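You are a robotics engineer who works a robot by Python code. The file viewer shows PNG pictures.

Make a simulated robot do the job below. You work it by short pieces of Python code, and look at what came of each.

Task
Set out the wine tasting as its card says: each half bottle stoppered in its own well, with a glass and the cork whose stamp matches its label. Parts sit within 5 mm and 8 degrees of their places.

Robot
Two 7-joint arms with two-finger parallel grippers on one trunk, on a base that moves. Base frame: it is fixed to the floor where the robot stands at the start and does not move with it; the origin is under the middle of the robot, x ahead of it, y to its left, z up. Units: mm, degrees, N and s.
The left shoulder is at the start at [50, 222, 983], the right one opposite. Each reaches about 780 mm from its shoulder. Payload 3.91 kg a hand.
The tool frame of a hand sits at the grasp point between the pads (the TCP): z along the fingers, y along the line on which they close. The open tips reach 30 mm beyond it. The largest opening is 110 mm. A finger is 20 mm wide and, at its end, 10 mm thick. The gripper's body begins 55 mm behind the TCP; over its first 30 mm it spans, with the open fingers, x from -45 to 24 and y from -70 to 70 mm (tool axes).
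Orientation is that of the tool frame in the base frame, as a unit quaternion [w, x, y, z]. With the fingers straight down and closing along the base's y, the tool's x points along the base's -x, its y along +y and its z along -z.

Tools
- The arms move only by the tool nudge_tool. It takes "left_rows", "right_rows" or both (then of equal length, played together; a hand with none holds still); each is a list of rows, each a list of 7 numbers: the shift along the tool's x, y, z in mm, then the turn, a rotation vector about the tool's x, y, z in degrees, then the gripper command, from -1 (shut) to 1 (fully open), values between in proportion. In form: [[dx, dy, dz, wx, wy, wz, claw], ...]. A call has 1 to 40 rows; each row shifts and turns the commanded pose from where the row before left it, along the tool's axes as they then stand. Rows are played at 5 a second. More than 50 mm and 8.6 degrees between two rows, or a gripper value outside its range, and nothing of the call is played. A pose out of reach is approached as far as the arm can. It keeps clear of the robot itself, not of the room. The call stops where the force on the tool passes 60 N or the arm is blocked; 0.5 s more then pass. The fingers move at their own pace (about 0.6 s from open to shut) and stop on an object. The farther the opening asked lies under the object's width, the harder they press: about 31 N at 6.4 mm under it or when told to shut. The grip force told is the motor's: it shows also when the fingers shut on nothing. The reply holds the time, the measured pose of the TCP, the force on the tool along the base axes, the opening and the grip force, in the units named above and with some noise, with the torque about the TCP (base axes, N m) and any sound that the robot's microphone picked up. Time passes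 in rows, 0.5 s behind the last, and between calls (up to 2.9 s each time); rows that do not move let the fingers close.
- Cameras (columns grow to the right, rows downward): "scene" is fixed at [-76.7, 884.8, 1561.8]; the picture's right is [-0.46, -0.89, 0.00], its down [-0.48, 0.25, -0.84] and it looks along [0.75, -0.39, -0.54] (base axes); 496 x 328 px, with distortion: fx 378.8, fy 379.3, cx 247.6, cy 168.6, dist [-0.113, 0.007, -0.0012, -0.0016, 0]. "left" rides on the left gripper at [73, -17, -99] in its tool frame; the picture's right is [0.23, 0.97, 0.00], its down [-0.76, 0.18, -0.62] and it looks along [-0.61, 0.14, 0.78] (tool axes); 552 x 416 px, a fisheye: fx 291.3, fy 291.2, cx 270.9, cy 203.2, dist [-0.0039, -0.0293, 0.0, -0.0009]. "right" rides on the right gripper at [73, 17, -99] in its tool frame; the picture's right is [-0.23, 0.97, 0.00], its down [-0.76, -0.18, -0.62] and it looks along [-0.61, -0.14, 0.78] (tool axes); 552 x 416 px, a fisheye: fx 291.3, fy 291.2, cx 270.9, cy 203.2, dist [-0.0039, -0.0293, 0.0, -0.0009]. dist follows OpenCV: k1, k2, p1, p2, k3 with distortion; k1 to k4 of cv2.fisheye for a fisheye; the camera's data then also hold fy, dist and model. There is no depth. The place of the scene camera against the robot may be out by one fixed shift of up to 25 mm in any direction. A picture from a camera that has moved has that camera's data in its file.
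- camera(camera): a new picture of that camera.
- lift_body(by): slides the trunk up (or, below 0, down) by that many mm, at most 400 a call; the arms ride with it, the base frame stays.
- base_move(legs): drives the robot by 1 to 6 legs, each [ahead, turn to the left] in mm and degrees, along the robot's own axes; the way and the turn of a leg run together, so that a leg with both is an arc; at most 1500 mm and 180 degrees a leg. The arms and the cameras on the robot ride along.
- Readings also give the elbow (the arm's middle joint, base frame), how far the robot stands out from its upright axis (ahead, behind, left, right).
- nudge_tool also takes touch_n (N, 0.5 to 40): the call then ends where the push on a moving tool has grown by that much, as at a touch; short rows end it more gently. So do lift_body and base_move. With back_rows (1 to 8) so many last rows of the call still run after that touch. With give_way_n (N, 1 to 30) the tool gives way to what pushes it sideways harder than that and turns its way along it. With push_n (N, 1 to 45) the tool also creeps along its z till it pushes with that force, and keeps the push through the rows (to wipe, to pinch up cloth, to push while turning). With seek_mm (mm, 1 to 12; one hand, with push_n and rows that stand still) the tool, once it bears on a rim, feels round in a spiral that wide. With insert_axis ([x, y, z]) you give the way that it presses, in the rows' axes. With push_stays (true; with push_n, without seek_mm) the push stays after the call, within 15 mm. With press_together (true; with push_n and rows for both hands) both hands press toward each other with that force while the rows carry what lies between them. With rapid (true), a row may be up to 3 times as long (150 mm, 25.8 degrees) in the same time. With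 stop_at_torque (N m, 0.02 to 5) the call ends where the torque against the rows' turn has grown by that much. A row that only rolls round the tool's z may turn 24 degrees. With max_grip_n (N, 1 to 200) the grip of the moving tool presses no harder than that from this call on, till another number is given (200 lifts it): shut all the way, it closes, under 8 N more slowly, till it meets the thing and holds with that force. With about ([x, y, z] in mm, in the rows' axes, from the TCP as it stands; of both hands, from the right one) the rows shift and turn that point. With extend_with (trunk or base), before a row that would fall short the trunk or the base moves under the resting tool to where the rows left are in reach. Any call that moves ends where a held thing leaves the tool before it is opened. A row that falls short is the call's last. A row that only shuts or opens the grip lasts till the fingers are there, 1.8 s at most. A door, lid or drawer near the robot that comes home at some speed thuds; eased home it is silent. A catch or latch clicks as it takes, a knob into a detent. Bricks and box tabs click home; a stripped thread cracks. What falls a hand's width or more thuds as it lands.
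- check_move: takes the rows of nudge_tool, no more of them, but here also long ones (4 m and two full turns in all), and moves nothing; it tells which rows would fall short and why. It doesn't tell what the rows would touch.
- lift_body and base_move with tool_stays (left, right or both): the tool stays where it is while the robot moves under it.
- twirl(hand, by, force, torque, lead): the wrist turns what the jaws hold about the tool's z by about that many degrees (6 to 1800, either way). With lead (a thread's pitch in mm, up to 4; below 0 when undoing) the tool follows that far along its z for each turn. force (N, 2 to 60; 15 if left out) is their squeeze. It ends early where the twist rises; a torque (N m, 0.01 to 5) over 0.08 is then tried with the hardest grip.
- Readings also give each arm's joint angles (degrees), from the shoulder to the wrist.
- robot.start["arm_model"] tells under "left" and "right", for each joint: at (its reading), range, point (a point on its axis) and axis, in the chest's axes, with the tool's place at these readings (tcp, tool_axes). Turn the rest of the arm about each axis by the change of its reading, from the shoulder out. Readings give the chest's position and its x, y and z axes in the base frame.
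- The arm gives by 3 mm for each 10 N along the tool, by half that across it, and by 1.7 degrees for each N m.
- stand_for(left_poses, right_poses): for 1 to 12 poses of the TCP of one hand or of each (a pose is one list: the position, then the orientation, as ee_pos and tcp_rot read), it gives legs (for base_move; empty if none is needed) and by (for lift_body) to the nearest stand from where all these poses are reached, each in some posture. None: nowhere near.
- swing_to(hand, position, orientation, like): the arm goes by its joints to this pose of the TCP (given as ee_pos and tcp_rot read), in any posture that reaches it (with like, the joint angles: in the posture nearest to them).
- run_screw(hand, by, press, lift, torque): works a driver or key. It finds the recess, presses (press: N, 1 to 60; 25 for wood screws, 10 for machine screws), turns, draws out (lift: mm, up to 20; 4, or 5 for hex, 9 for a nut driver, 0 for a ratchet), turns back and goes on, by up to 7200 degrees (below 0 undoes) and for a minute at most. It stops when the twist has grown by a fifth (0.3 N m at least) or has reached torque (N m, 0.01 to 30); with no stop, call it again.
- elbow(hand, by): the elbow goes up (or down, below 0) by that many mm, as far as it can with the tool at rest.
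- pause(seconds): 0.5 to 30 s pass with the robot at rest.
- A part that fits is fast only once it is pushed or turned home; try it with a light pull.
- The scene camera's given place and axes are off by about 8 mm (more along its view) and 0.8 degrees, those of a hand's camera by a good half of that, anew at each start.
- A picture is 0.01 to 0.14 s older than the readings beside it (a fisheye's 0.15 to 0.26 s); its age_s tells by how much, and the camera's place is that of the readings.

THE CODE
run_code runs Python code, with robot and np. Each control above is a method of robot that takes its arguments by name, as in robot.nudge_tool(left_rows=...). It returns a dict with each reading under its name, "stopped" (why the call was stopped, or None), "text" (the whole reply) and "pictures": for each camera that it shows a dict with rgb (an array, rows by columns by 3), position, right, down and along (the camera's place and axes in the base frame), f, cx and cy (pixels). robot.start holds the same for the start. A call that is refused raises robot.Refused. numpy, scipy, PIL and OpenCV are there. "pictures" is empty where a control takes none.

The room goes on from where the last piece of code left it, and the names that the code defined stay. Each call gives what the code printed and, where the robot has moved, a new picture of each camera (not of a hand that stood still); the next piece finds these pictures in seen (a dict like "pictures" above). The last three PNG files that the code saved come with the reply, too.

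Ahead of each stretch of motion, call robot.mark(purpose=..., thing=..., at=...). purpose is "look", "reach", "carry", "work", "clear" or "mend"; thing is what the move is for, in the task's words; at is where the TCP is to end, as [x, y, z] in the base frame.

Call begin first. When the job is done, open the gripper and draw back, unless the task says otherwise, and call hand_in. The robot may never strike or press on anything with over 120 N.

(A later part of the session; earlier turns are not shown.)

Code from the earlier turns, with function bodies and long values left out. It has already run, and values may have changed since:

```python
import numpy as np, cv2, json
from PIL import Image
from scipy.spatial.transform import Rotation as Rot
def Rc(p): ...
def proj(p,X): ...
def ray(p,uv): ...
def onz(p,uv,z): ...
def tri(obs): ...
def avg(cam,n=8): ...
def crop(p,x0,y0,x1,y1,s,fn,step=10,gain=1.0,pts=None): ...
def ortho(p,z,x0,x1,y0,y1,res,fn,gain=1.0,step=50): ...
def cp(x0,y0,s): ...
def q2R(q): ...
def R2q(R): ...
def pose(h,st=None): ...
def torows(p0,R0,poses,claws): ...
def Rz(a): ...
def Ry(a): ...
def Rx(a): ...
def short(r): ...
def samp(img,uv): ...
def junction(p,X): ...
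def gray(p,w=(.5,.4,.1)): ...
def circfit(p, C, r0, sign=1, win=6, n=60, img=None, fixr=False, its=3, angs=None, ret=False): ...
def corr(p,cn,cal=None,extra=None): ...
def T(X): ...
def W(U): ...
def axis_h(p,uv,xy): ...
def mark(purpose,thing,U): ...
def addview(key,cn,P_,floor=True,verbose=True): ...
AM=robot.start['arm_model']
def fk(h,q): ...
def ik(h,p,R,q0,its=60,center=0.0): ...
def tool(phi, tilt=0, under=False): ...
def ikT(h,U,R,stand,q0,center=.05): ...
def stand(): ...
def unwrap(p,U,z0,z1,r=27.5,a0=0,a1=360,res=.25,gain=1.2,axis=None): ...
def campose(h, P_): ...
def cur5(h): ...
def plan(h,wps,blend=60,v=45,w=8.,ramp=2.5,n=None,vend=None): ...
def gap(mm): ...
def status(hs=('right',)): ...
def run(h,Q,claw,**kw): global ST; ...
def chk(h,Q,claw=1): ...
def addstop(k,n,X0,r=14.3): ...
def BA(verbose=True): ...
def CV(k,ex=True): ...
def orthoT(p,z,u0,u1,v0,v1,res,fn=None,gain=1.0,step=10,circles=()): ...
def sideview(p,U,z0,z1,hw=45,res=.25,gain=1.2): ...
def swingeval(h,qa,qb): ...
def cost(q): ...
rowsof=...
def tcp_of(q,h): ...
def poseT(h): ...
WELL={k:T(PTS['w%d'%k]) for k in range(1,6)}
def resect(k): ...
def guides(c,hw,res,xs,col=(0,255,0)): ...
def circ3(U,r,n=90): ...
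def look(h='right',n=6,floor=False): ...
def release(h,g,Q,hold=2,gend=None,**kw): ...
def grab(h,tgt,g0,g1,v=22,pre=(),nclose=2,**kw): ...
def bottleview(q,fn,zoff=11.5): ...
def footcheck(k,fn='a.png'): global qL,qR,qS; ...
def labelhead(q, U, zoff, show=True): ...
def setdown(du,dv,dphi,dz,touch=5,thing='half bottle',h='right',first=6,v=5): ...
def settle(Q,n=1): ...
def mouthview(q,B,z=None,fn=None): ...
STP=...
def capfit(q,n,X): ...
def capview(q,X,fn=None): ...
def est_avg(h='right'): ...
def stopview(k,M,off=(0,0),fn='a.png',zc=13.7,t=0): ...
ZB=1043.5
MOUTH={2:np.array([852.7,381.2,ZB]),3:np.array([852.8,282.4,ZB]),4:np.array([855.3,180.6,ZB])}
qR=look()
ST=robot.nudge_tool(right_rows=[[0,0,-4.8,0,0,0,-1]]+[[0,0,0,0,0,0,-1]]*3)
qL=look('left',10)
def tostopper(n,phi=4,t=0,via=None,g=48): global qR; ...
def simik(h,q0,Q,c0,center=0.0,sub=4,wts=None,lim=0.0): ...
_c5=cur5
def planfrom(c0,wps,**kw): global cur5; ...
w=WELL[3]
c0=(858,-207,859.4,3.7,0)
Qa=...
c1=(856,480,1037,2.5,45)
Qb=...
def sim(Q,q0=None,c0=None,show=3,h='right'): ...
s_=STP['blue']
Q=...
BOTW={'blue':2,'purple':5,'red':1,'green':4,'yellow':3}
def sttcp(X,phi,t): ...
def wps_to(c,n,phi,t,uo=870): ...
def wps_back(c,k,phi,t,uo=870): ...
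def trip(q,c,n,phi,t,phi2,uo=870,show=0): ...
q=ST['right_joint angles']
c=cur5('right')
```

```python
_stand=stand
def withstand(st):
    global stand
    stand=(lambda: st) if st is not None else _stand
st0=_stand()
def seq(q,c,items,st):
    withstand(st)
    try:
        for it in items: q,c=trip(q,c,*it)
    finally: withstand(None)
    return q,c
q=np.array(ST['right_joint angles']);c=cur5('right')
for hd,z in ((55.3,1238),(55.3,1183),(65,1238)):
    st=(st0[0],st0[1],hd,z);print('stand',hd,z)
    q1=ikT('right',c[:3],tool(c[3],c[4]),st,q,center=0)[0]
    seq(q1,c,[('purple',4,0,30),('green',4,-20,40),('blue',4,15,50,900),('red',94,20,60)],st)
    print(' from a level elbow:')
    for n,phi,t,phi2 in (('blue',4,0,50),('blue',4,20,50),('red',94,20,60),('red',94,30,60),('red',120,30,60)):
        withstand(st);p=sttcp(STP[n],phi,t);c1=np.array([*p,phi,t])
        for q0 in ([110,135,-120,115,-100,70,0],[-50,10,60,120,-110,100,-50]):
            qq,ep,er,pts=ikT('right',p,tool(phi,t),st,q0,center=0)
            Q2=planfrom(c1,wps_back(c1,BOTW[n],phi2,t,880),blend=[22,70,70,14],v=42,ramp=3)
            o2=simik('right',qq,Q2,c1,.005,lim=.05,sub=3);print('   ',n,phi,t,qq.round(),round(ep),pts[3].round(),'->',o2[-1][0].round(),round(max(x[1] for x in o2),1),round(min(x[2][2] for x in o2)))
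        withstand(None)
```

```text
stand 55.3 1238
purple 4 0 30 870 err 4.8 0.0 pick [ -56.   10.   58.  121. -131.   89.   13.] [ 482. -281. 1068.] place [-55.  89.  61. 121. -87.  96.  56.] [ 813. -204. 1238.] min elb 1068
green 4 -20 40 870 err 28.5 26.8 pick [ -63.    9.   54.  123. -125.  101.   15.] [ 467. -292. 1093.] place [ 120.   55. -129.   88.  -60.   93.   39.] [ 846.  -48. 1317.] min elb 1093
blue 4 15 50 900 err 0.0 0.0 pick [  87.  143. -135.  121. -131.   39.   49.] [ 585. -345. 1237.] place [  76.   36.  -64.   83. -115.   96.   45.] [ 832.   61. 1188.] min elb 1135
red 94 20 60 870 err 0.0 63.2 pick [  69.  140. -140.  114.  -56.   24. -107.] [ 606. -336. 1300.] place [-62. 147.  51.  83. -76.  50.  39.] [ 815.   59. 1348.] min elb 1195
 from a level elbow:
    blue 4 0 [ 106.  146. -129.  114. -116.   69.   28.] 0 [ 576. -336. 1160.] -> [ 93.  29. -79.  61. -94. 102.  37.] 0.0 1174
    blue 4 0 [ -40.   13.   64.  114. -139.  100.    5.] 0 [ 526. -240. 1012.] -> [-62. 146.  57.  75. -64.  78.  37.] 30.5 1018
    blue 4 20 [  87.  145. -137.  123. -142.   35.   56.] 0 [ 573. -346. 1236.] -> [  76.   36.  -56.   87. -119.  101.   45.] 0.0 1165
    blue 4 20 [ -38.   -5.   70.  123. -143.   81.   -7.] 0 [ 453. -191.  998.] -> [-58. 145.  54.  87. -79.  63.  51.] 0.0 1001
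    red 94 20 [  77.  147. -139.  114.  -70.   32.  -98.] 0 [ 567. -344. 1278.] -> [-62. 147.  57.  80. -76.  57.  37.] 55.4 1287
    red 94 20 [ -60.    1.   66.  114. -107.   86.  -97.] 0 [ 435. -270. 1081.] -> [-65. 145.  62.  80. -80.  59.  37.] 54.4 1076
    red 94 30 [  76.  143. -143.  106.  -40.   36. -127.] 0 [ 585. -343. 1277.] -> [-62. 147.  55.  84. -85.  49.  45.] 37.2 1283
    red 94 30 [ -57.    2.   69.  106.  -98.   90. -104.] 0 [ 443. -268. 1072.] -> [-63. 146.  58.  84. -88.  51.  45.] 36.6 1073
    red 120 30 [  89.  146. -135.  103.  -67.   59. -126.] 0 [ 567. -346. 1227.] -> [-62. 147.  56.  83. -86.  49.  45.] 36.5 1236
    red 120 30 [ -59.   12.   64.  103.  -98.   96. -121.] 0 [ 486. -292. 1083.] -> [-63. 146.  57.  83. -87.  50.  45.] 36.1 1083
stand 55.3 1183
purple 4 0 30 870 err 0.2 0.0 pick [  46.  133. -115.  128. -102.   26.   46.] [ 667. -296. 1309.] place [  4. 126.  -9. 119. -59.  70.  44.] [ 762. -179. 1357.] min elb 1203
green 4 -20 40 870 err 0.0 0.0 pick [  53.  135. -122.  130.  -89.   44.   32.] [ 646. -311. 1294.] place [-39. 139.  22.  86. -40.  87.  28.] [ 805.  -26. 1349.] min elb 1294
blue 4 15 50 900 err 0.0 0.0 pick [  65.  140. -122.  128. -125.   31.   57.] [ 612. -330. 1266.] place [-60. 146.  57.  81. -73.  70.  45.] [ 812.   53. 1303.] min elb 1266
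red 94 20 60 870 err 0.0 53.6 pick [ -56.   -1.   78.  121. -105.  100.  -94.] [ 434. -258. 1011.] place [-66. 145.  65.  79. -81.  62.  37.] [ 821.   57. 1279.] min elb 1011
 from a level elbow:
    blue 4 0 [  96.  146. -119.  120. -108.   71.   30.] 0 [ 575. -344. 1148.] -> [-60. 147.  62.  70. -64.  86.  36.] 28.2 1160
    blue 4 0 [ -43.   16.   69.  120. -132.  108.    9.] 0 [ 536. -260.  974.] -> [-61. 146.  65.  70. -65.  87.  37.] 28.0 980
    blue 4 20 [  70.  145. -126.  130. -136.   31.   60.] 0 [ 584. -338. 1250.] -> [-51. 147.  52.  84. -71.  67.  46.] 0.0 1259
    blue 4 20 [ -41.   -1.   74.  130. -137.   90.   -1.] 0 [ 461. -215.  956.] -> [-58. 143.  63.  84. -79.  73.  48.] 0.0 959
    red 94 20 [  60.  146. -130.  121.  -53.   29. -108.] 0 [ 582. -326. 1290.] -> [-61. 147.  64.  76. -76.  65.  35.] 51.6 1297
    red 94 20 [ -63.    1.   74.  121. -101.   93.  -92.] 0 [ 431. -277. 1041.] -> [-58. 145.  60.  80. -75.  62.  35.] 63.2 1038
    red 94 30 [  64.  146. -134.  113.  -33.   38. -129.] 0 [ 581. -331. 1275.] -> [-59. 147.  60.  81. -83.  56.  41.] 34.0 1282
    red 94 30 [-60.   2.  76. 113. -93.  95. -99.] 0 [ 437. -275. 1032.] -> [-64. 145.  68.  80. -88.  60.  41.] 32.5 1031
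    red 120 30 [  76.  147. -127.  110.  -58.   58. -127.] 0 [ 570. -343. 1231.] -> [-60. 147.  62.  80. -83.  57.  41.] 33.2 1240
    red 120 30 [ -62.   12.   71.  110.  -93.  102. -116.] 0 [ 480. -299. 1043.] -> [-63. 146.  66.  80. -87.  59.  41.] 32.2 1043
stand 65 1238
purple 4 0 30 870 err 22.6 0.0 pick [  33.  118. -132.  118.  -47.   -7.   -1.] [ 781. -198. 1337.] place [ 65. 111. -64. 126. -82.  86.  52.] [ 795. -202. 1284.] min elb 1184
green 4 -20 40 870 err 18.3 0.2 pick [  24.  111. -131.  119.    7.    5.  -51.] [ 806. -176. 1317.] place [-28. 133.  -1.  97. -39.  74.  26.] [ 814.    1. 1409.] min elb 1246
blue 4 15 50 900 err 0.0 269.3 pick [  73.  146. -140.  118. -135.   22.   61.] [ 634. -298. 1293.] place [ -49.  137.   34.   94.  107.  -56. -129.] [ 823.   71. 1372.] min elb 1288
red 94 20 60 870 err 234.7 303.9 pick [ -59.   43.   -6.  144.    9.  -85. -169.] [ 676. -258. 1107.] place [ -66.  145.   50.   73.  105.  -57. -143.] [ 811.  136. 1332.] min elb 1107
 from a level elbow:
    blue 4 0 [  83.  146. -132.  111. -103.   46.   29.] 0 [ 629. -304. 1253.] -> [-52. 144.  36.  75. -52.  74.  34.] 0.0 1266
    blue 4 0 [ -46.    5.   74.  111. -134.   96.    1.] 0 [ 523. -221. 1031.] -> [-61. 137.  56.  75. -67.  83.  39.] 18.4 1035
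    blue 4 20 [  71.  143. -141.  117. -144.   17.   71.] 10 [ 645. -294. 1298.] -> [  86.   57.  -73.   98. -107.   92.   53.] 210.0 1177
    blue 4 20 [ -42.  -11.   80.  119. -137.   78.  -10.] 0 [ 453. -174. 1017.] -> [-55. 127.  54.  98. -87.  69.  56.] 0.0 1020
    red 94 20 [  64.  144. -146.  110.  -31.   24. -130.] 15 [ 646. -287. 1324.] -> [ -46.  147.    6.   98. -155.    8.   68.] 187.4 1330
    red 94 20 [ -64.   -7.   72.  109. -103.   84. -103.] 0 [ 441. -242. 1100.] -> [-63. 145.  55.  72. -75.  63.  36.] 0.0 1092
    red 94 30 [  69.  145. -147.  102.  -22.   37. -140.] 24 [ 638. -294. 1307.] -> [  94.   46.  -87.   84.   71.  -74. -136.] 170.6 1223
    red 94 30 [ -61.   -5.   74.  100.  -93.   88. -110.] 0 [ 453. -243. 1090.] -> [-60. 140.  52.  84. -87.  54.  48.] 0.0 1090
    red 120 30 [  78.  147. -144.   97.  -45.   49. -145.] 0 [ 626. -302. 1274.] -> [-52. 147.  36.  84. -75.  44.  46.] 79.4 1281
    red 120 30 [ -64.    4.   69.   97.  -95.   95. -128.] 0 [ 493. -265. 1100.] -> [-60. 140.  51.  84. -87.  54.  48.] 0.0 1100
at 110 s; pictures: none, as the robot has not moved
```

```python
q=np.array(ST['right_joint angles']);c=cur5('right')
for hd,z in ((42,1183),(42,1238),(35,1183),(48,1238),(55.3,1238)):
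    st=(st0[0],st0[1],hd,z);print('stand',hd,z)
    ax=np.array([st0[0],st0[1],0]);c1=np.r_[ax+Rz(hd-st0[2])@(c[:3]-ax)+[0,0,z-st0[3]],c[3]+hd-st0[2],0]
    seq(q,c1,[('purple',4,0,30,900),('green',4,-20,40,880),('blue',4,15,50,900),('red',94,20,60)],st)
    seq(q,c1,[('blue',4,15,50,900),('purple',4,0,30,900),('green',4,-20,40,880)],st)
```

```text
stand 42 1183
purple 4 0 30 900 err 1.0 0.0 pick [ -56.   33.   51.  129. -123.   94.   28.] [ 510. -354. 1038.] place [-43. 120.  47. 108. -69.  84.  51.] [ 790. -201. 1293.] min elb 1037
green 4 -20 40 880 err 0.7 2.1 pick [  44.  119. -101.  131.  -90.   50.   42.] [ 645. -356. 1272.] place [-65. 147.  61.  71. -55. 100.  34.] [ 810.  -45. 1282.] min elb 1201
blue 4 15 50 900 err 1.6 80.1 pick [ -48.   26.   51.  129. -134.   87.   22.] [ 494. -328. 1001.] place [-60. 146.  63.  91. -76.  61.  44.] [ 802.  -54. 1305.] min elb 1001
red 94 20 60 870 err 78.7 147.1 pick [ -53.   15.   63.  125. -107.   97.  -83.] [ 434. -314. 1007.] place [-58. 147.  60.  91. -76.  50.  35.] [ 800.  -54. 1310.] min elb 1007
blue 4 15 50 900 err 0.2 79.6 pick [ -51.   28.   51.  129. -133.   85.   24.] [ 496. -337. 1014.] place [-61. 146.  63.  91. -77.  62.  44.] [ 804.  -53. 1302.] min elb 1013
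purple 4 0 30 900 err 78.2 0.0 pick [ -55.   33.   51.  129. -123.   95.   28.] [ 509. -352. 1035.] place [-43. 120.  47. 108. -69.  84.  51.] [ 789. -201. 1293.] min elb 1034
green 4 -20 40 880 err 0.7 2.1 pick [  44.  119. -101.  131.  -90.   50.   42.] [ 645. -356. 1272.] place [-65. 147.  61.  71. -55. 100.  34.] [ 810.  -45. 1282.] min elb 1201
stand 42 1238
purple 4 0 30 900 err 0.0 0.0 pick [ -52.   30.   42.  122. -131.   88.   25.] [ 503. -340. 1071.] place [-43. 123.  37. 111. -71.  72.  51.] [ 792. -190. 1351.] min elb 1071
green 4 -20 40 880 err 207.1 204.2 pick [ -9.  67.   4. 100. -96. 110.  47.] [ 719. -299. 1124.] place [-66. 147.  52.  75. -53.  90.  32.] [ 812.  -45. 1333.] min elb 1124
blue 4 15 50 900 err 5.9 89.2 pick [ -48.   25.   43.  122. -140.   77.   22.] [ 488. -323. 1052.] place [-60. 147.  55.  94. -77.  53.  46.] [ 803.  -52. 1358.] min elb 1052
red 94 20 60 870 err 86.4 155.2 pick [ -52.   14.   55.  118. -113.   89.  -88.] [ 432. -307. 1055.] place [-61. 146.  58.  93. -79.  45.  37.] [ 806.  -53. 1352.] min elb 1055
blue 4 15 50 900 err 0.5 89.4 pick [ -46.   23.   44.  122. -141.   79.   19.] [ 484. -312. 1040.] place [-60. 147.  55.  94. -77.  53.  46.] [ 803.  -52. 1359.] min elb 1040
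purple 4 0 30 900 err 86.4 0.0 pick [ -52.   31.   42.  122. -130.   87.   26.] [ 505. -343. 1075.] place [-44. 122.  38. 111. -72.  72.  51.] [ 793. -190. 1350.] min elb 1075
green 4 -20 40 880 err 205.5 202.7 pick [-10.  67.   5.  99. -96. 110.  46.] [ 717. -299. 1122.] place [-66. 147.  52.  75. -53.  90.  32.] [ 812.  -45. 1333.] min elb 1122
stand 35 1183
purple 4 0 30 900 err 0.0 0.0 pick [ -47.   43.   41.  127. -123.   96.   33.] [ 522. -373. 1031.] place [-43. 135.  43. 102. -61.  75.  45.] [ 763. -187. 1334.] min elb 1031
green 4 -20 40 880 err 0.0 0.0 pick [ 22. 112. -75. 130. -87.  50.  46.] [ 655. -366. 1270.] place [ 107.   22. -109.   59.  -60.  105.   30.] [ 792.  -35. 1262.] min elb 1178
blue 4 15 50 900 err 0.0 0.0 pick [ 103.  120. -130.  128. -126.   62.   50.] [ 563. -408. 1139.] place [100.   2. -92.  48. -89.  82.  31.] [ 751.   59. 1235.] min elb 1128
red 94 20 60 870 err 0.0 32.4 pick [  90.  132. -123.  126.  -89.   55.  -72.] [ 497. -414. 1174.] place [ 97. -19. -82.   8. -93.  75.   1.] [ 675.  133. 1219.] min elb 1164
blue 4 15 50 900 err 0.2 118.7 pick [ -42.   36.   41.  128. -135.   88.   27.] [ 505. -351. 1000.] place [-63. 147.  68.  94. -79.  59.  43.] [ 792. -104. 1295.] min elb 1000
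purple 4 0 30 900 err 117.1 0.0 pick [ -50.   46.   42.  127. -121.   93.   35.] [ 526. -381. 1045.] place [-44. 135.  44. 102. -61.  76.  45.] [ 765. -188. 1331.] min elb 1045
green 4 -20 40 880 err 0.0 0.0 pick [ 22. 112. -75. 130. -87.  50.  46.] [ 655. -366. 1270.] place [ 107.   22. -109.   59.  -60.  105.   31.] [ 792.  -35. 1262.] min elb 1178
stand 48 1238
purple 4 0 30 900 err 0.0 0.0 pick [ -56.   22.   49.  122. -130.   87.   21.] [ 495. -321. 1078.] place [-44. 107.  43. 116. -80.  83.  55.] [ 808. -203. 1300.] min elb 1077
green 4 -20 40 880 err 5.8 4.2 pick [ -62.   22.   46.  124. -122.   99.   23.] [ 482. -331. 1100.] place [-63. 139.  49.  80. -53.  89.  34.] [ 826.  -38. 1335.] min elb 1100
blue 4 15 50 900 err 0.0 45.8 pick [ -49.   15.   52.  122. -139.   79.   14.] [ 477. -288. 1042.] place [-65. 146.  59.  89. -80.  60.  48.] [ 818.   -2. 1338.] min elb 1042
red 94 20 60 870 err 43.8 120.7 pick [ -53.    7.   62.  117. -112.   91.  -93.] [ 431. -279. 1053.] place [-60. 145.  54.  91. -78.  47.  38.] [ 813.  -11. 1354.] min elb 1053
blue 4 15 50 900 err 0.0 46.0 pick [ -48.   14.   52.  122. -140.   79.   13.] [ 476. -285. 1038.] place [-65. 146.  59.  89. -80.  60.  48.] [ 817.   -2. 1338.] min elb 1038
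purple 4 0 30 900 err 43.9 0.0 pick [ -55.   21.   50.  122. -131.   88.   20.] [ 493. -315. 1070.] place [-44. 107.  43. 116. -80.  83.  55.] [ 808. -203. 1300.] min elb 1070
green 4 -20 40 880 err 5.2 4.2 pick [ -62.   22.   46.  124. -122.   99.   23.] [ 482. -331. 1100.] place [-63. 139.  49.  80. -53.  89.  34.] [ 826.  -38. 1335.] min elb 1100
stand 55.3 1238
purple 4 0 30 900 err 0.1 0.0 pick [  85.  141. -133.  121. -114.   49.   39.] [ 594. -344. 1245.] place [ 51.  91. -45. 121. -86.  95.  56.] [ 813. -205. 1243.] min elb 1235
green 4 -20 40 880 err 0.0 0.5 pick [  60.  125. -134.  123.  -95.   38.   38.] [ 683. -311. 1305.] place [-48. 134.  28.  88. -46.  82.  32.] [ 825.  -25. 1370.] min elb 1242
blue 4 15 50 900 err 0.0 0.0 pick [  72.  132. -134.  121. -140.   27.   70.] [ 645. -330. 1284.] place [-63. 147.  52.  83. -76.  62.  48.] [ 816.   61. 1343.] min elb 1284
red 94 20 60 870 err 0.0 61.1 pick [ -53.   -1.   71.  114. -112.   93.  -99.] [ 434. -248. 1054.] place [-65. 146.  56.  82. -80.  53.  39.] [ 820.   58. 1335.] min elb 1054
blue 4 15 50 900 err 0.0 0.0 pick [ -51.    5.   61.  121. -137.   78.    7.] [ 470. -257. 1044.] place [-63. 147.  53.  83. -76.  62.  48.] [ 816.   61. 1342.] min elb 1044
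purple 4 0 30 900 err 0.0 0.0 pick [ -56.   10.   58.  121. -131.   89.   12.] [ 482. -280. 1067.] place [-54.  89.  61. 121. -87.  96.  56.] [ 813. -204. 1238.] min elb 1067
green 4 -20 40 880 err 43.3 26.9 pick [ -63.    9.   54.  123. -125.  101.   15.] [ 467. -292. 1093.] place [ 108.   59. -112.   88.  -67.   99.   43.] [ 853.  -54. 1284.] min elb 1093
at 110 s; pictures: none, as the robot has not moved
```

```python
def tripQ(c,n,phi,t,phi2,uo):
    Q1=planfrom(c,wps_to(c,n,phi,t,uo),blend=[28,80,50],ramp=2);p=sttcp(STP[n],phi,t);c1=np.array([*p,phi,t])
    Q2=planfrom(c1,wps_back(c1,BOTW[n],phi2,t,uo),blend=[22,70,70,14],v=42,ramp=3);c2=Q2[-1]-[0,0,52,0,0]
    return Q1,c1,Q2,c2
def chktrip(*a_):
    Q1,c1,Q2,c2=tripQ(cur5('right'),*a_);Q2=Q2[1::2] if len(Q1)+len(Q2)>38 else Q2
    Q=np.vstack([Q1,c1,Q2,c2]);r=robot.check_move(right_rows=rowsof('right',Q,1));print(a_,len(Q1),len(Q),r['text'][:190])
for a_ in [('blue',4,15,50,900),('blue',4,20,50,900),('blue',4,20,60,920),('blue',4,25,55,900),('blue',30,25,55,900),('purple',4,0,30,900),('purple',4,-15,30,880),('green',4,-20,40,880),('green',4,-30,40,880)]: chktrip(*a_)
```

```text
('blue', 4, 15, 50, 900) 18 31 every row is in reach
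('blue', 4, 20, 50, 900) 19 32 every row is in reach
('blue', 4, 20, 60, 920) 19 33 every row is in reach
('blue', 4, 25, 55, 900) 19 33 every row is in reach
('blue', 30, 25, 55, 900) 19 32 every row is in reach
('purple', 4, 0, 30, 900) 18 36 every row is in reach
('purple', 4, -15, 30, 880) 18 35 every row is in reach
('green', 4, -20, 40, 880) 18 38 every row is in reach
('green', 4, -30, 40, 880) 18 38 every row is in reach
at 110 s; pictures: scene
```

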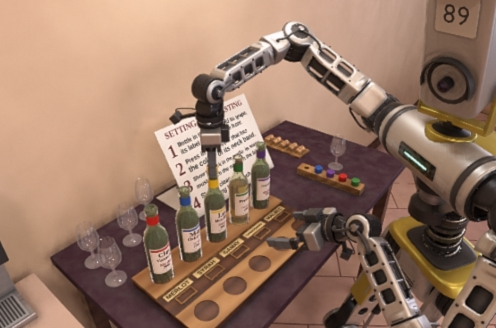

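```python
def tostopper(n,phi,t,uo,g=48):
    global qR
    c=cur5('right');tcp=sttcp(STP[n],phi,t)
    Q=plan('right',wps_to(c,n,phi,t,uo),blend=[28,80,50],ramp=2)
    r=robot.check_move(right_rows=rowsof('right',np.vstack([[c]*2,Q]),1));print(len(Q),r['text']);assert 'every row' in r['text']
    sim(Q,show=0)
    mark('reach',n+' stopper',tcp);release('right',g,settle(Q))
    qR=look();est_avg()
for uo in (850,870): chktrip('blue',4,20,50,uo)
tostopper('blue',4,20,870)
Image.fromarray(np.hstack([capview(qR,STP[n]) for n in ('blue','purple','red')])).save('a.png')
```

```text
('blue', 4, 20, 50, 850) 18 31 every row is in reach
('blue', 4, 20, 50, 870) 18 31 every row is in reach
18 every row is in reach
max err 0.0 min elbow z 999 end [ -52.    5.   75.  134. -128.   89.    9.] [ 464. -263.  999.]
t 115.5 stopped: None []
right [ 800.72 -209.94  901.6     4.     20.  ] F [ 0.    0.54 -0.8 ] M [-0.02 -0.04 -0.02] gap 47.6 grip 0.0 q [ -50.    4.   76.  134. -128.   90.    8.] elbow [ 465. -257.  992.] chest z 1182.9
R25 [('r4', [0.4, -5.7], 29.6), ('r5', [0.3, -4.3], 29.7)]
R25 ex [-0.38 -0.04 -0.35 -0.03 -0.27  0.05] res 0.12
R25 tcp [ 800.77 -209.52  903.03    4.     20.05]
at 116 s; pictures: scene, right, a.png
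```

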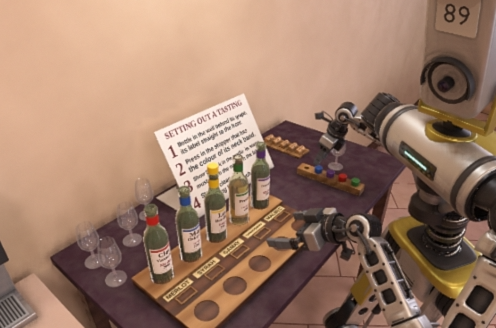

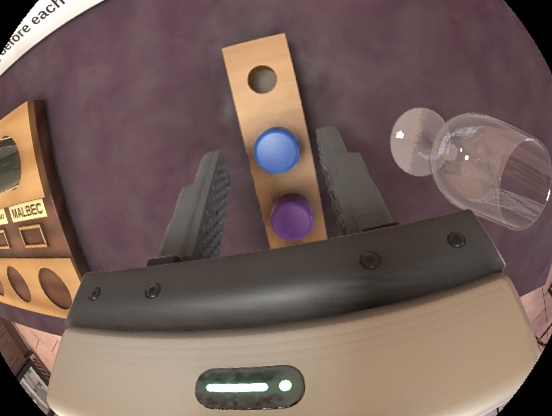

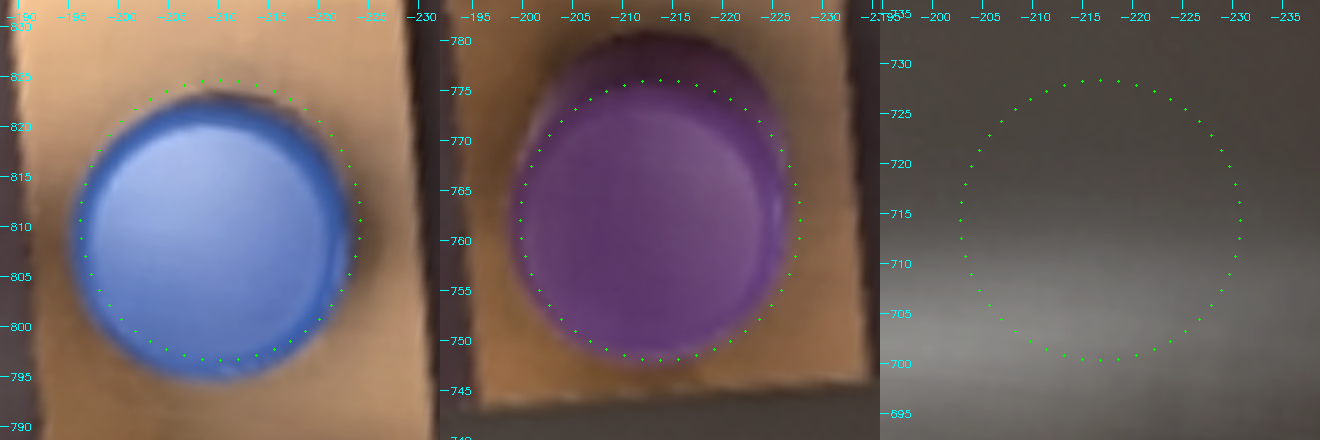

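```python
def fetch(n,phi,t,phi2,uo,hover=44):
    global qR,qL,ZPICK
    tcp=sttcp(STP[n],phi,t);mark('reach',n+' stopper',tcp)
    grab('right',(*tcp,phi,t),48,40,v=16)
    assert 24<ST['right_finger_gap']<31 and not ST['stopped']
    ZPICK=ST['right_ee_pos'][2];c=cur5('right');k=BOTW[n]
    wp=wps_back(c,k,phi2,t,uo);wp[-1]=(*wp[-1][:2],ZPICK+220.4+hover,phi2,t)
    Q=plan('right',wp,blend=[22,70,70,14],v=42,ramp=3);Qe=np.vstack([Q,Q[-1]-[0,0,hover+10,0,0]])
    r=robot.check_move(right_rows=rowsof('right',Qe,-1));print(len(Q),r['text']);sim(Q,show=0);assert 'every row' in r['text']
    mark('carry',n+' stopper to its bottle',Q[-1][:3]-[0,0,hover])
    run('right',settle(Q),-1)
    qR=look();qL=look('left',8);M=MOUTH[k].copy();M[2]=1045
    tip=stopview(k,M,t=t)
    Image.fromarray(guides(sideview(qL,M,1020,1130,hw=40,res=.15),40,.15,[-14.5,0,14.5])).save('c.png')
STP['blue']=np.array([808.6,-209.2,845.3]);STP['purple']=np.array([761,-212.8,845.3])
fetch('blue',4,20,50,870)
```

```text
t 117.7 stopped: None []
right [ 799.52 -209.45  860.4     4.12   20.46] F [-0.36 -0.61  3.2 ] M [ 0.06 -0.05  0.  ] gap 27.4 grip 31.2 q [ -49.    1.   70.  130. -135.   84.    4.] elbow [ 450. -240.  982.] chest z 1182.9
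23 every row is in reach
max err 0.0 min elbow z 983 end [-56. 144.  60.  83. -76.  71.  47.] [ 811.   37. 1317.]
t 122.8 stopped: None []
right [ 851.47  376.03 1121.5    49.73   19.92] F [0.21 0.24 0.5 ] M [ 0.    0.   -0.02] gap 27.4 grip 30.8 q [-59. 143.  65.  82. -80.  74.  48.] elbow [ 817.   36. 1302.] chest z 1181.8
R26 [('r1', [0.4, 3.3], 30.3)]
R26 ex [ 0.34  0.36  0.15 -0.21  0.23 -0.04] res 0.09
R26 tcp [ 851.55  374.71 1121.76   49.85   19.54]
L21 [('r1', [2.1, 2.2], 29.8), ('r2', [2.4, 1.7], 30.0)]
L21 ex [-0.03 -0.41 -0.42  0.13  0.04 -0.01] res 0.17
L21 tcp [621.14 251.72 965.66 183.74 -62.81]
plug tip [ 856.41  380.56 1067.91] mouth [ 852.7  381.2 1045. ]
at 123 s; pictures: scene, right, a.png, c.png
```

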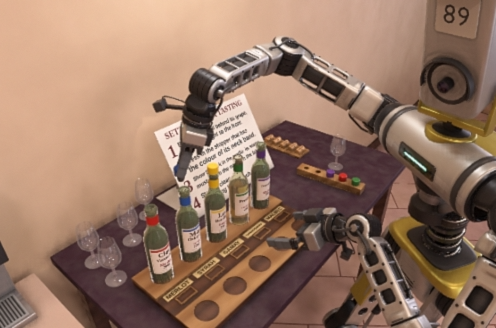

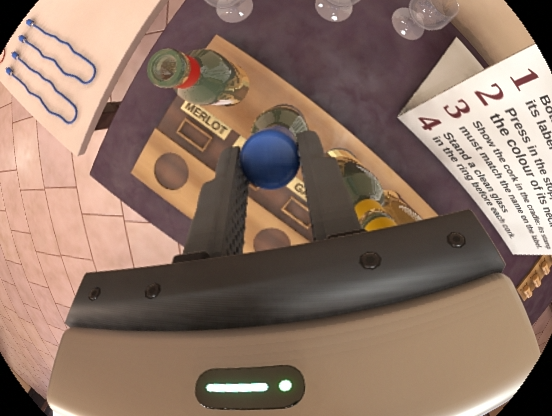

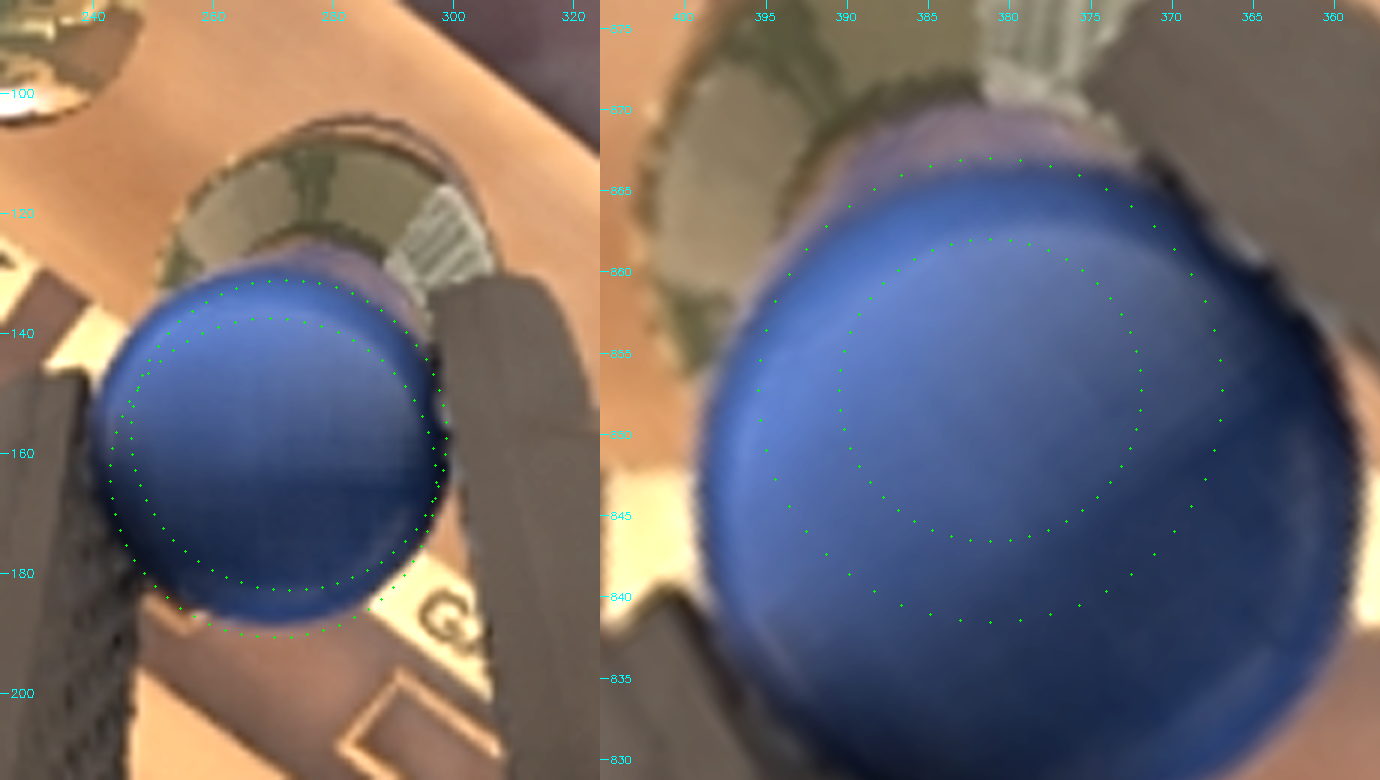

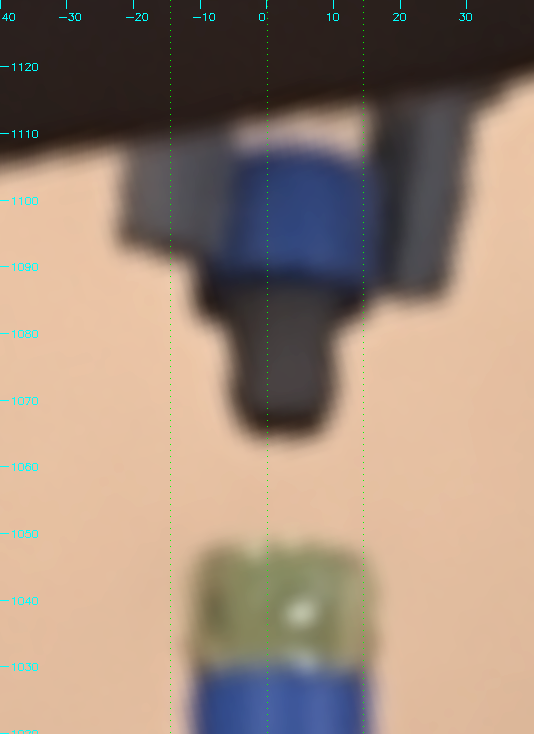

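```python
ZB=1045
M=np.array([853.5,380,ZB])
Image.fromarray(np.vstack([np.hstack([orthoT(CV(k),ZB,M[0]-20,M[0]+20,M[1]-20,M[1]+20,.1,gain=1.3,step=5,circles=[(M[0],M[1],14.3),(M[0],M[1],9.3)]) for k in ('R22','R24','R19')]),
 np.hstack([orthoT(CV('R26'),z,M[0]-40,M[0]+40,M[1]-40,M[1]+40,.2,gain=1.3,step=10,circles=[(M[0],M[1],r)]) for z,r in ((1003,13.4),(957,28.4))]+[orthoT(CV('R26'),ZB,835,875,459,499,.1,gain=1.3,step=5,circles=[(855,479,14.3),(855,479,9.3)])])])).save('a.png')
qS=corr(avg('scene',10),'scene')
Image.fromarray(guides(sideview(qS,M,1000,1130,hw=40,res=.15),40,.15,[-14.5,0,14.5])).save('c.png')
```

```text
at 123 s; pictures: a.png, c.png
```

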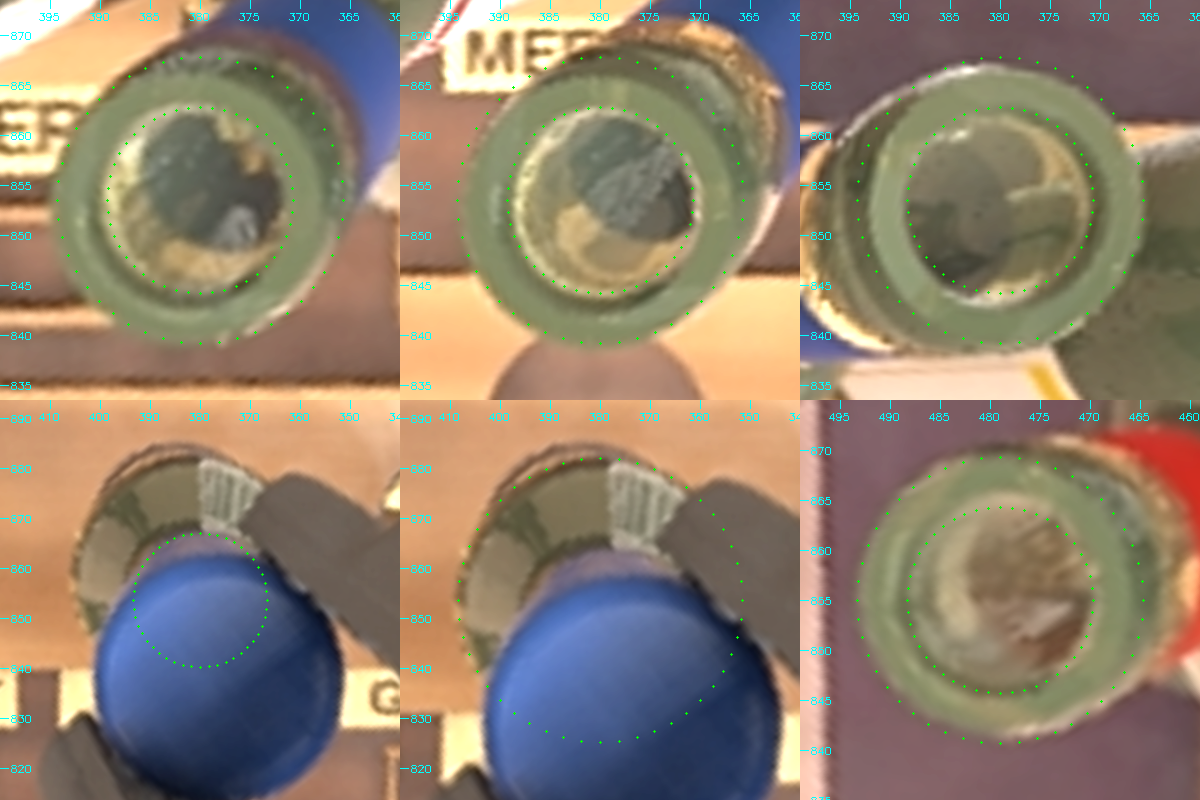

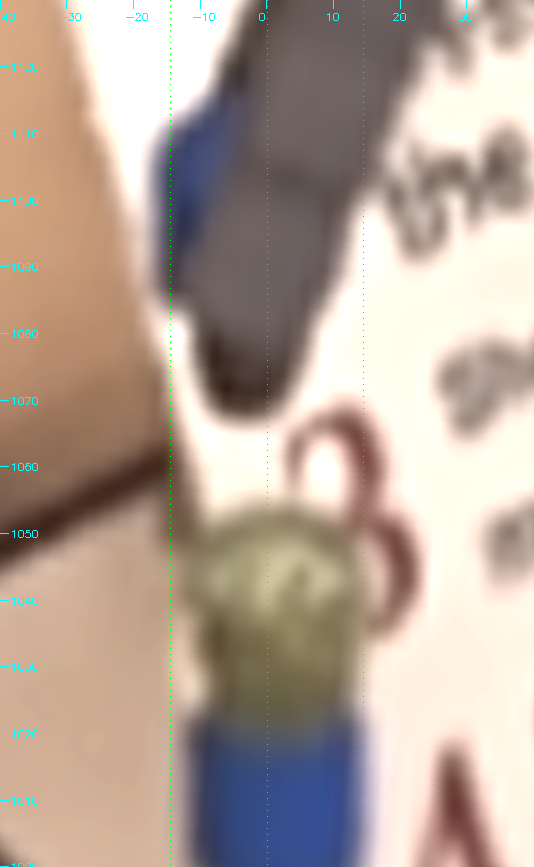

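```python
MOUTH[1]=np.array([855.5,479,ZB]);MOUTH[2]=np.array([853.2,380,ZB]);MOUTH[4][2]=MOUTH[5][2]=ZB
def press(n,du,dv,t):
    c=cur5('right');z0=ST['right_ee_pos'][2];seat=c[2]-(z0-(ZPICK+220.4));mark('work','press the '+n+' stopper in',(c[0]+du,c[1]+dv,seat))
    Q=plan('right',[(c[0]+du,c[1]+dv,c[2]-12,c[3],t),(c[0]+du,c[1]+dv,seat-14,c[3],t)],v=4.5,w=2.5,ramp=.5,blend=3)
    run('right',Q,-1,touch_n=20);print('over the seat by',ST['right_ee_pos'][2]-(ZPICK+220.4))
def pull(n,comp=.49):
    global ST
    F=ST['right_ft_force'][2];d=(F+3.5)*comp;p,R=poseT('right');mark('work','light pull on the '+n+' stopper',p+[0,0,1]);z0=ST['right_ee_pos'][2]
    v=R.T@[0,0,d];ST=robot.nudge_tool(right_rows=[[*map(float,v),0,0,0,-1]]+[[0,0,0,0,0,0,-1]]*3);status();print('pulled',d,'mean',ST.get('right_mean force'),'rose',ST['right_ee_pos'][2]-z0)
def seatview(k):
    global qL
    qL=look('left',8);Image.fromarray(guides(sideview(qL,MOUTH[k],1000,1110,hw=40,res=.15),40,.15,[-14.5,0,14.5])).save('a.png')
press('blue',-3.5,-1.4,20);seatview(2)
```

```text
t 126.3 stopped: stopped in row 13 (right hand): the force on the tool changed by as much as was asked; the commanded pose now lies on the row's line, as far along as the tool got []
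right [ 847.2   373.78 1081.6    49.74   20.8 ] F [-0.88 -0.29  4.3 ] M [-0.02 -0.01  0.  ] gap 27.4 grip 31.0 q [-60. 143.  59.  87. -82.  66.  52.] elbow [ 818.   38. 1297.] chest z 1182.0
over the seat by 0.7999999999999545
L22 [('r1', [1.8, 1.9], 29.8), ('r2', [2.1, 1.6], 29.9)]
L22 ex [-0.12 -0.37 -0.39  0.11  0.03 -0.01] res 0.17
L22 tcp [620.86 251.42 965.92 183.74 -62.85]
at 126 s; pictures: scene, right, a.png
```

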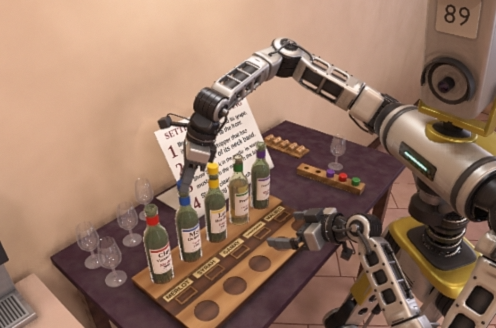

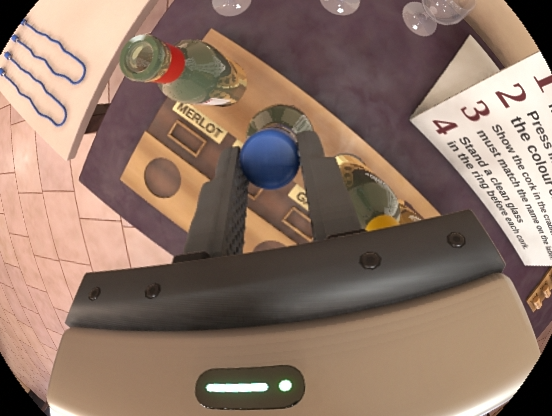

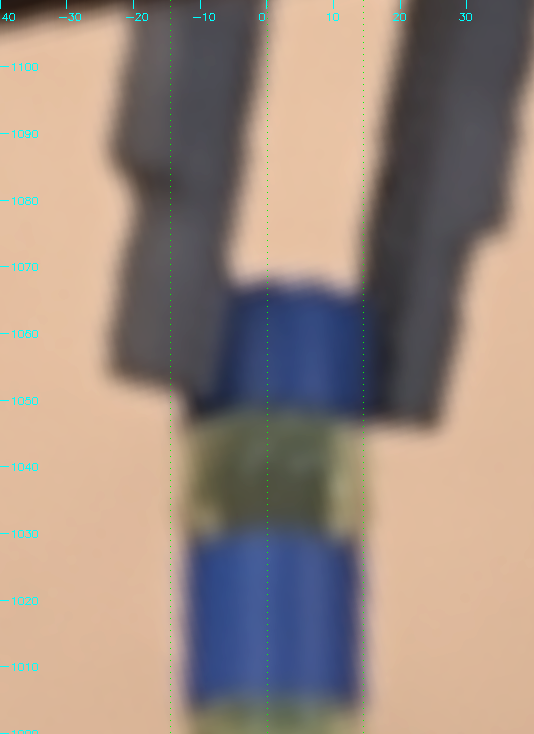

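```python
pull('blue');seatview(2)
for a_ in [('purple',4,0,30,900),('purple',4,0,30,870),('purple',4,-10,30,870),('green',4,-20,40,870)]: chktrip(*a_)
```

```text
t 127.1 stopped: None []
right [ 849.09  373.65 1080.4    49.73   20.33] F [ 0.08  0.19 -4.2 ] M [0.15 0.04 0.01] gap 27.4 grip 31.0 q [-60. 143.  59.  87. -81.  67.  51.] elbow [ 819.   38. 1300.] chest z 1182.1
pulled 3.822 mean [-0.33, 1.09, -3.95] rose -1.199999999999818
L23 [('r1', [1.3, 1.1], 29.6), ('r2', [1.7, 1.1], 29.8)]
L23 ex [-0.03 -0.27 -0.33  0.08  0.03  0.02] res 0.15
L23 tcp [621.54 251.81 965.86 183.73 -62.84]
('purple', 4, 0, 30, 900) 20 38 right hand would fall short: row 11, 12, 13, 30, 31, 32, 33, 34, 35 (row 11: joint 1, 6 at its end (1 is at the shoulder); short by 10.0 mm and 1.0 degrees; another posture of the arm reache
('purple', 4, 0, 30, 870) 20 37 right hand would fall short: row 11, 12, 13, 14, 29, 30, 31, 32, 33, 34 (row 11: joint 1, 6 at its end (1 is at the shoulder); short by 12.0 mm and 1.0 degrees; another posture of the arm re
('purple', 4, -10, 30, 870) 20 37 right hand would fall short: row 11, 12, 13, 14, 15, 16, 17, 27, 28, 29, 30, 31, 32, 33, 34, 35, 36 (row 11: joint 1, 6 at its end (1 is at the shoulder); short by 43.0 mm and 4.0 degrees; a
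('green', 4, -20, 40, 870) 20 40 right hand would fall short: row 10, 17, 18, 19, 20 (row 10: joint 6 at its end (1 is at the shoulder); short by 37.0 mm and 4.0 degrees; another posture of the arm reaches the last pose; wi
at 127 s; pictures: scene, a.png
```

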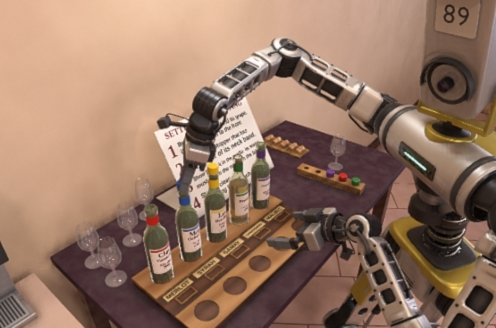

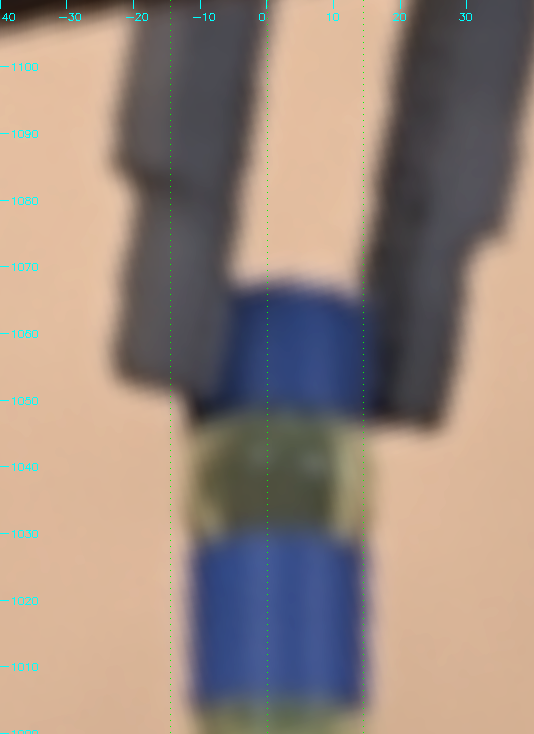

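```python
import io,contextlib
def okQ(Q):
    r=robot.check_move(right_rows=rowsof('right',Q,1));m=short(r);return 'ok' if 'every row' in r['text'] else r['text'][28:130]
def trip2(c,n,phi,t,phi2,um,tm=None,vm=-60):
    p=sttcp(STP[n],phi,t);tm=t if tm is None else tm
    w1=[(c[0],c[1],c[2]+55,c[3],c[4]),(um,vm,1128,phi+(c[3]-phi)*.5,tm),((p[0]+um)/2,p[1],975,phi,(t+tm)/2),(p[0],p[1],p[2]+40,phi,t)]
    Q1=planfrom(c,w1,blend=[28,80,50],ramp=2);c1=np.array([*p,phi,t]);p2=sttcp(MOUTH[BOTW[n]]+[0,0,22],phi2,t)
    w2=[(p[0],p[1],p[2]+45,phi,t),((p[0]+um)/2+10,-170,1000,phi+(phi2-phi)*.3,t),(um-15,-30,1142,phi+(phi2-phi)*.7,t),(p2[0],p2[1]-10,1142,phi2,t),(p2[0],p2[1],p2[2]+42,phi2,t)]
    Q2=planfrom(c1,w2,blend=[22,70,60,14],v=42,ramp=3);return Q1,c1,Q2,Q2[-1]-[0,0,52,0,0]
c=cur5('right')
for n,opts in (('purple',[(4,0,30),(4,10,40),(4,15,45),(4,20,50),(14,15,50)]),('green',[(4,0,40),(4,-15,40),(60,15,60),(94,15,70),(94,20,70),(120,20,80)])):
  for phi,t,phi2 in opts:
    for um,tm in ((860,None),(900,20),(930,25)):
        Q1,c1,Q2,c2=trip2(c,n,phi,t,phi2,um,tm)
        a1=okQ(np.vstack([Q1,c1]));a2=okQ(np.vstack([Q1[1::2],Q1[-1:],c1,Q2,c2])[:40]) if a1=='ok' else '-'
        print(n,phi,t,phi2,um,tm,'|',a1,'|',a2)
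```

```text
purple 4 0 30 860 None |  row 11, 12 (row 11: joint 1, 6 at its end (1 is at the shoulder); short by 42.0 mm and 3.0 degrees; a | -
purple 4 0 30 900 20 | ok |  row 20, 21, 22, 23, 24, 25 (row 20: joint 1, 6 at its end (1 is at the shoulder); short by 28.0 mm an
purple 4 0 30 930 25 | ok |  row 21, 22, 23, 24, 25, 26 (row 21: joint 1, 6 at its end (1 is at the shoulder); short by 31.0 mm an
purple 4 10 40 860 None | ok |  row 22, 23 (row 22: joint 1, 6 at its end (1 is at the shoulder); short by 21.0 mm and 2.0 degrees; a
purple 4 10 40 900 20 | ok |  row 23 (row 23: joint 1, 6 at its end (1 is at the shoulder); short by 20.0 mm and 2.0 degrees; anoth
purple 4 10 40 930 25 | ok | ok
purple 4 15 45 860 None | ok | ok
purple 4 15 45 900 20 | ok | ok
purple 4 15 45 930 25 | ok | ok
purple 4 20 50 860 None | ok | ok
purple 4 20 50 900 20 | ok | ok
purple 4 20 50 930 25 | ok | ok
purple 14 15 50 860 None | ok | ok
purple 14 15 50 900 20 | ok | ok
purple 14 15 50 930 25 | ok | ok
green 4 0 40 860 None |  row 11, 12, 19, 20, 21 (row 11: joint 1, 6 at its end (1 is at the shoulder); short by 43.0 mm and 3. | -
green 4 0 40 900 20 | ok |  row 21, 22, 23, 24, 25, 26 (row 21: joint 1, 6 at its end (1 is at the shoulder); short by 41.0 mm an
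green 4 0 40 930 25 | ok |  row 22, 23, 24, 25, 26, 27 (row 22: joint 1, 6 at its end (1 is at the shoulder); short by 29.0 mm an
green 4 -15 40 860 None |  row 18, 19 (row 18: joint 2 at its end (1 is at the shoulder); short by 43.0 mm and 2.0 degrees; anot | -
green 4 -15 40 900 20 | ok |  row 16, 17, 18, 19, 20, 21, 22, 23, 24, 25, 26, 27 (row 16: joint 1, 6 at its end (1 is at the should
green 4 -15 40 930 25 | ok |  row 17, 18, 19, 20, 21, 22, 23, 24, 25, 26, 27, 28 (row 17: joint 1, 6 at its end (1 is at the should
green 60 15 60 860 None | ok | ok
green 60 15 60 900 20 | ok | ok
green 60 15 60 930 25 | ok | ok
green 94 15 70 860 None | ok | ok
green 94 15 70 900 20 | ok | ok
green 94 15 70 930 25 | ok | ok
green 94 20 70 860 None | ok | ok
green 94 20 70 900 20 | ok | ok
green 94 20 70 930 25 | ok | ok
green 120 20 80 860 None | ok | ok
green 120 20 80 900 20 | ok | ok
green 120 20 80 930 25 | ok | ok
at 127 s; pictures: scene
```

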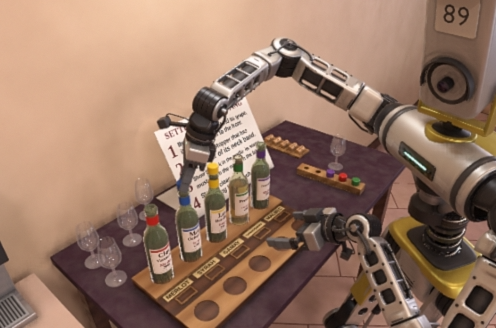

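```python
def tostopper(n,phi,t,phi2,um,g=48):
    global qR,TRIP
    c=cur5('right');Q1,c1,Q2,c2=trip2(c,n,phi,t,phi2,um);TRIP=(n,phi,t,phi2,um)
    a1=okQ(np.vstack([[c]*2,Q1,c1]));print(len(Q1),a1);assert a1=='ok';sim(Q1,show=0)
    mark('reach',n+' stopper',c1[:3]);release('right',g,settle(Q1))
    qR=look();est_avg()
    Image.fromarray(np.hstack([capview(qR,STP[m]) for m in ('purple','red','green')])).save('a.png')
tostopper('purple',4,15,45,860)
```

```text
20 ok
max err 0.0 min elbow z 1005 end [ -54.   -2.   78.  139. -125.   93.    6.] [ 430. -251. 1005.]
t 132.8 stopped: None []
right [ 756.39 -212.62  906.2     4.28   15.11] F [-0.47 -0.35 -0.3 ] M [ 0.01 -0.03  0.01] gap 47.3 grip 0.1 q [ -53.   -1.   79.  139. -125.   95.    6.] elbow [ 432. -251. 1002.] chest z 1181.9
R27 [('r5', [0.8, 2.0], 30.3)]
R27 ex [ 0.26  0.18  0.24 -0.03  0.15 -0.06] res 0.08
R27 tcp [ 756.41 -213.87  908.23    4.47   15.11]
at 133 s; pictures: scene, right, a.png
```

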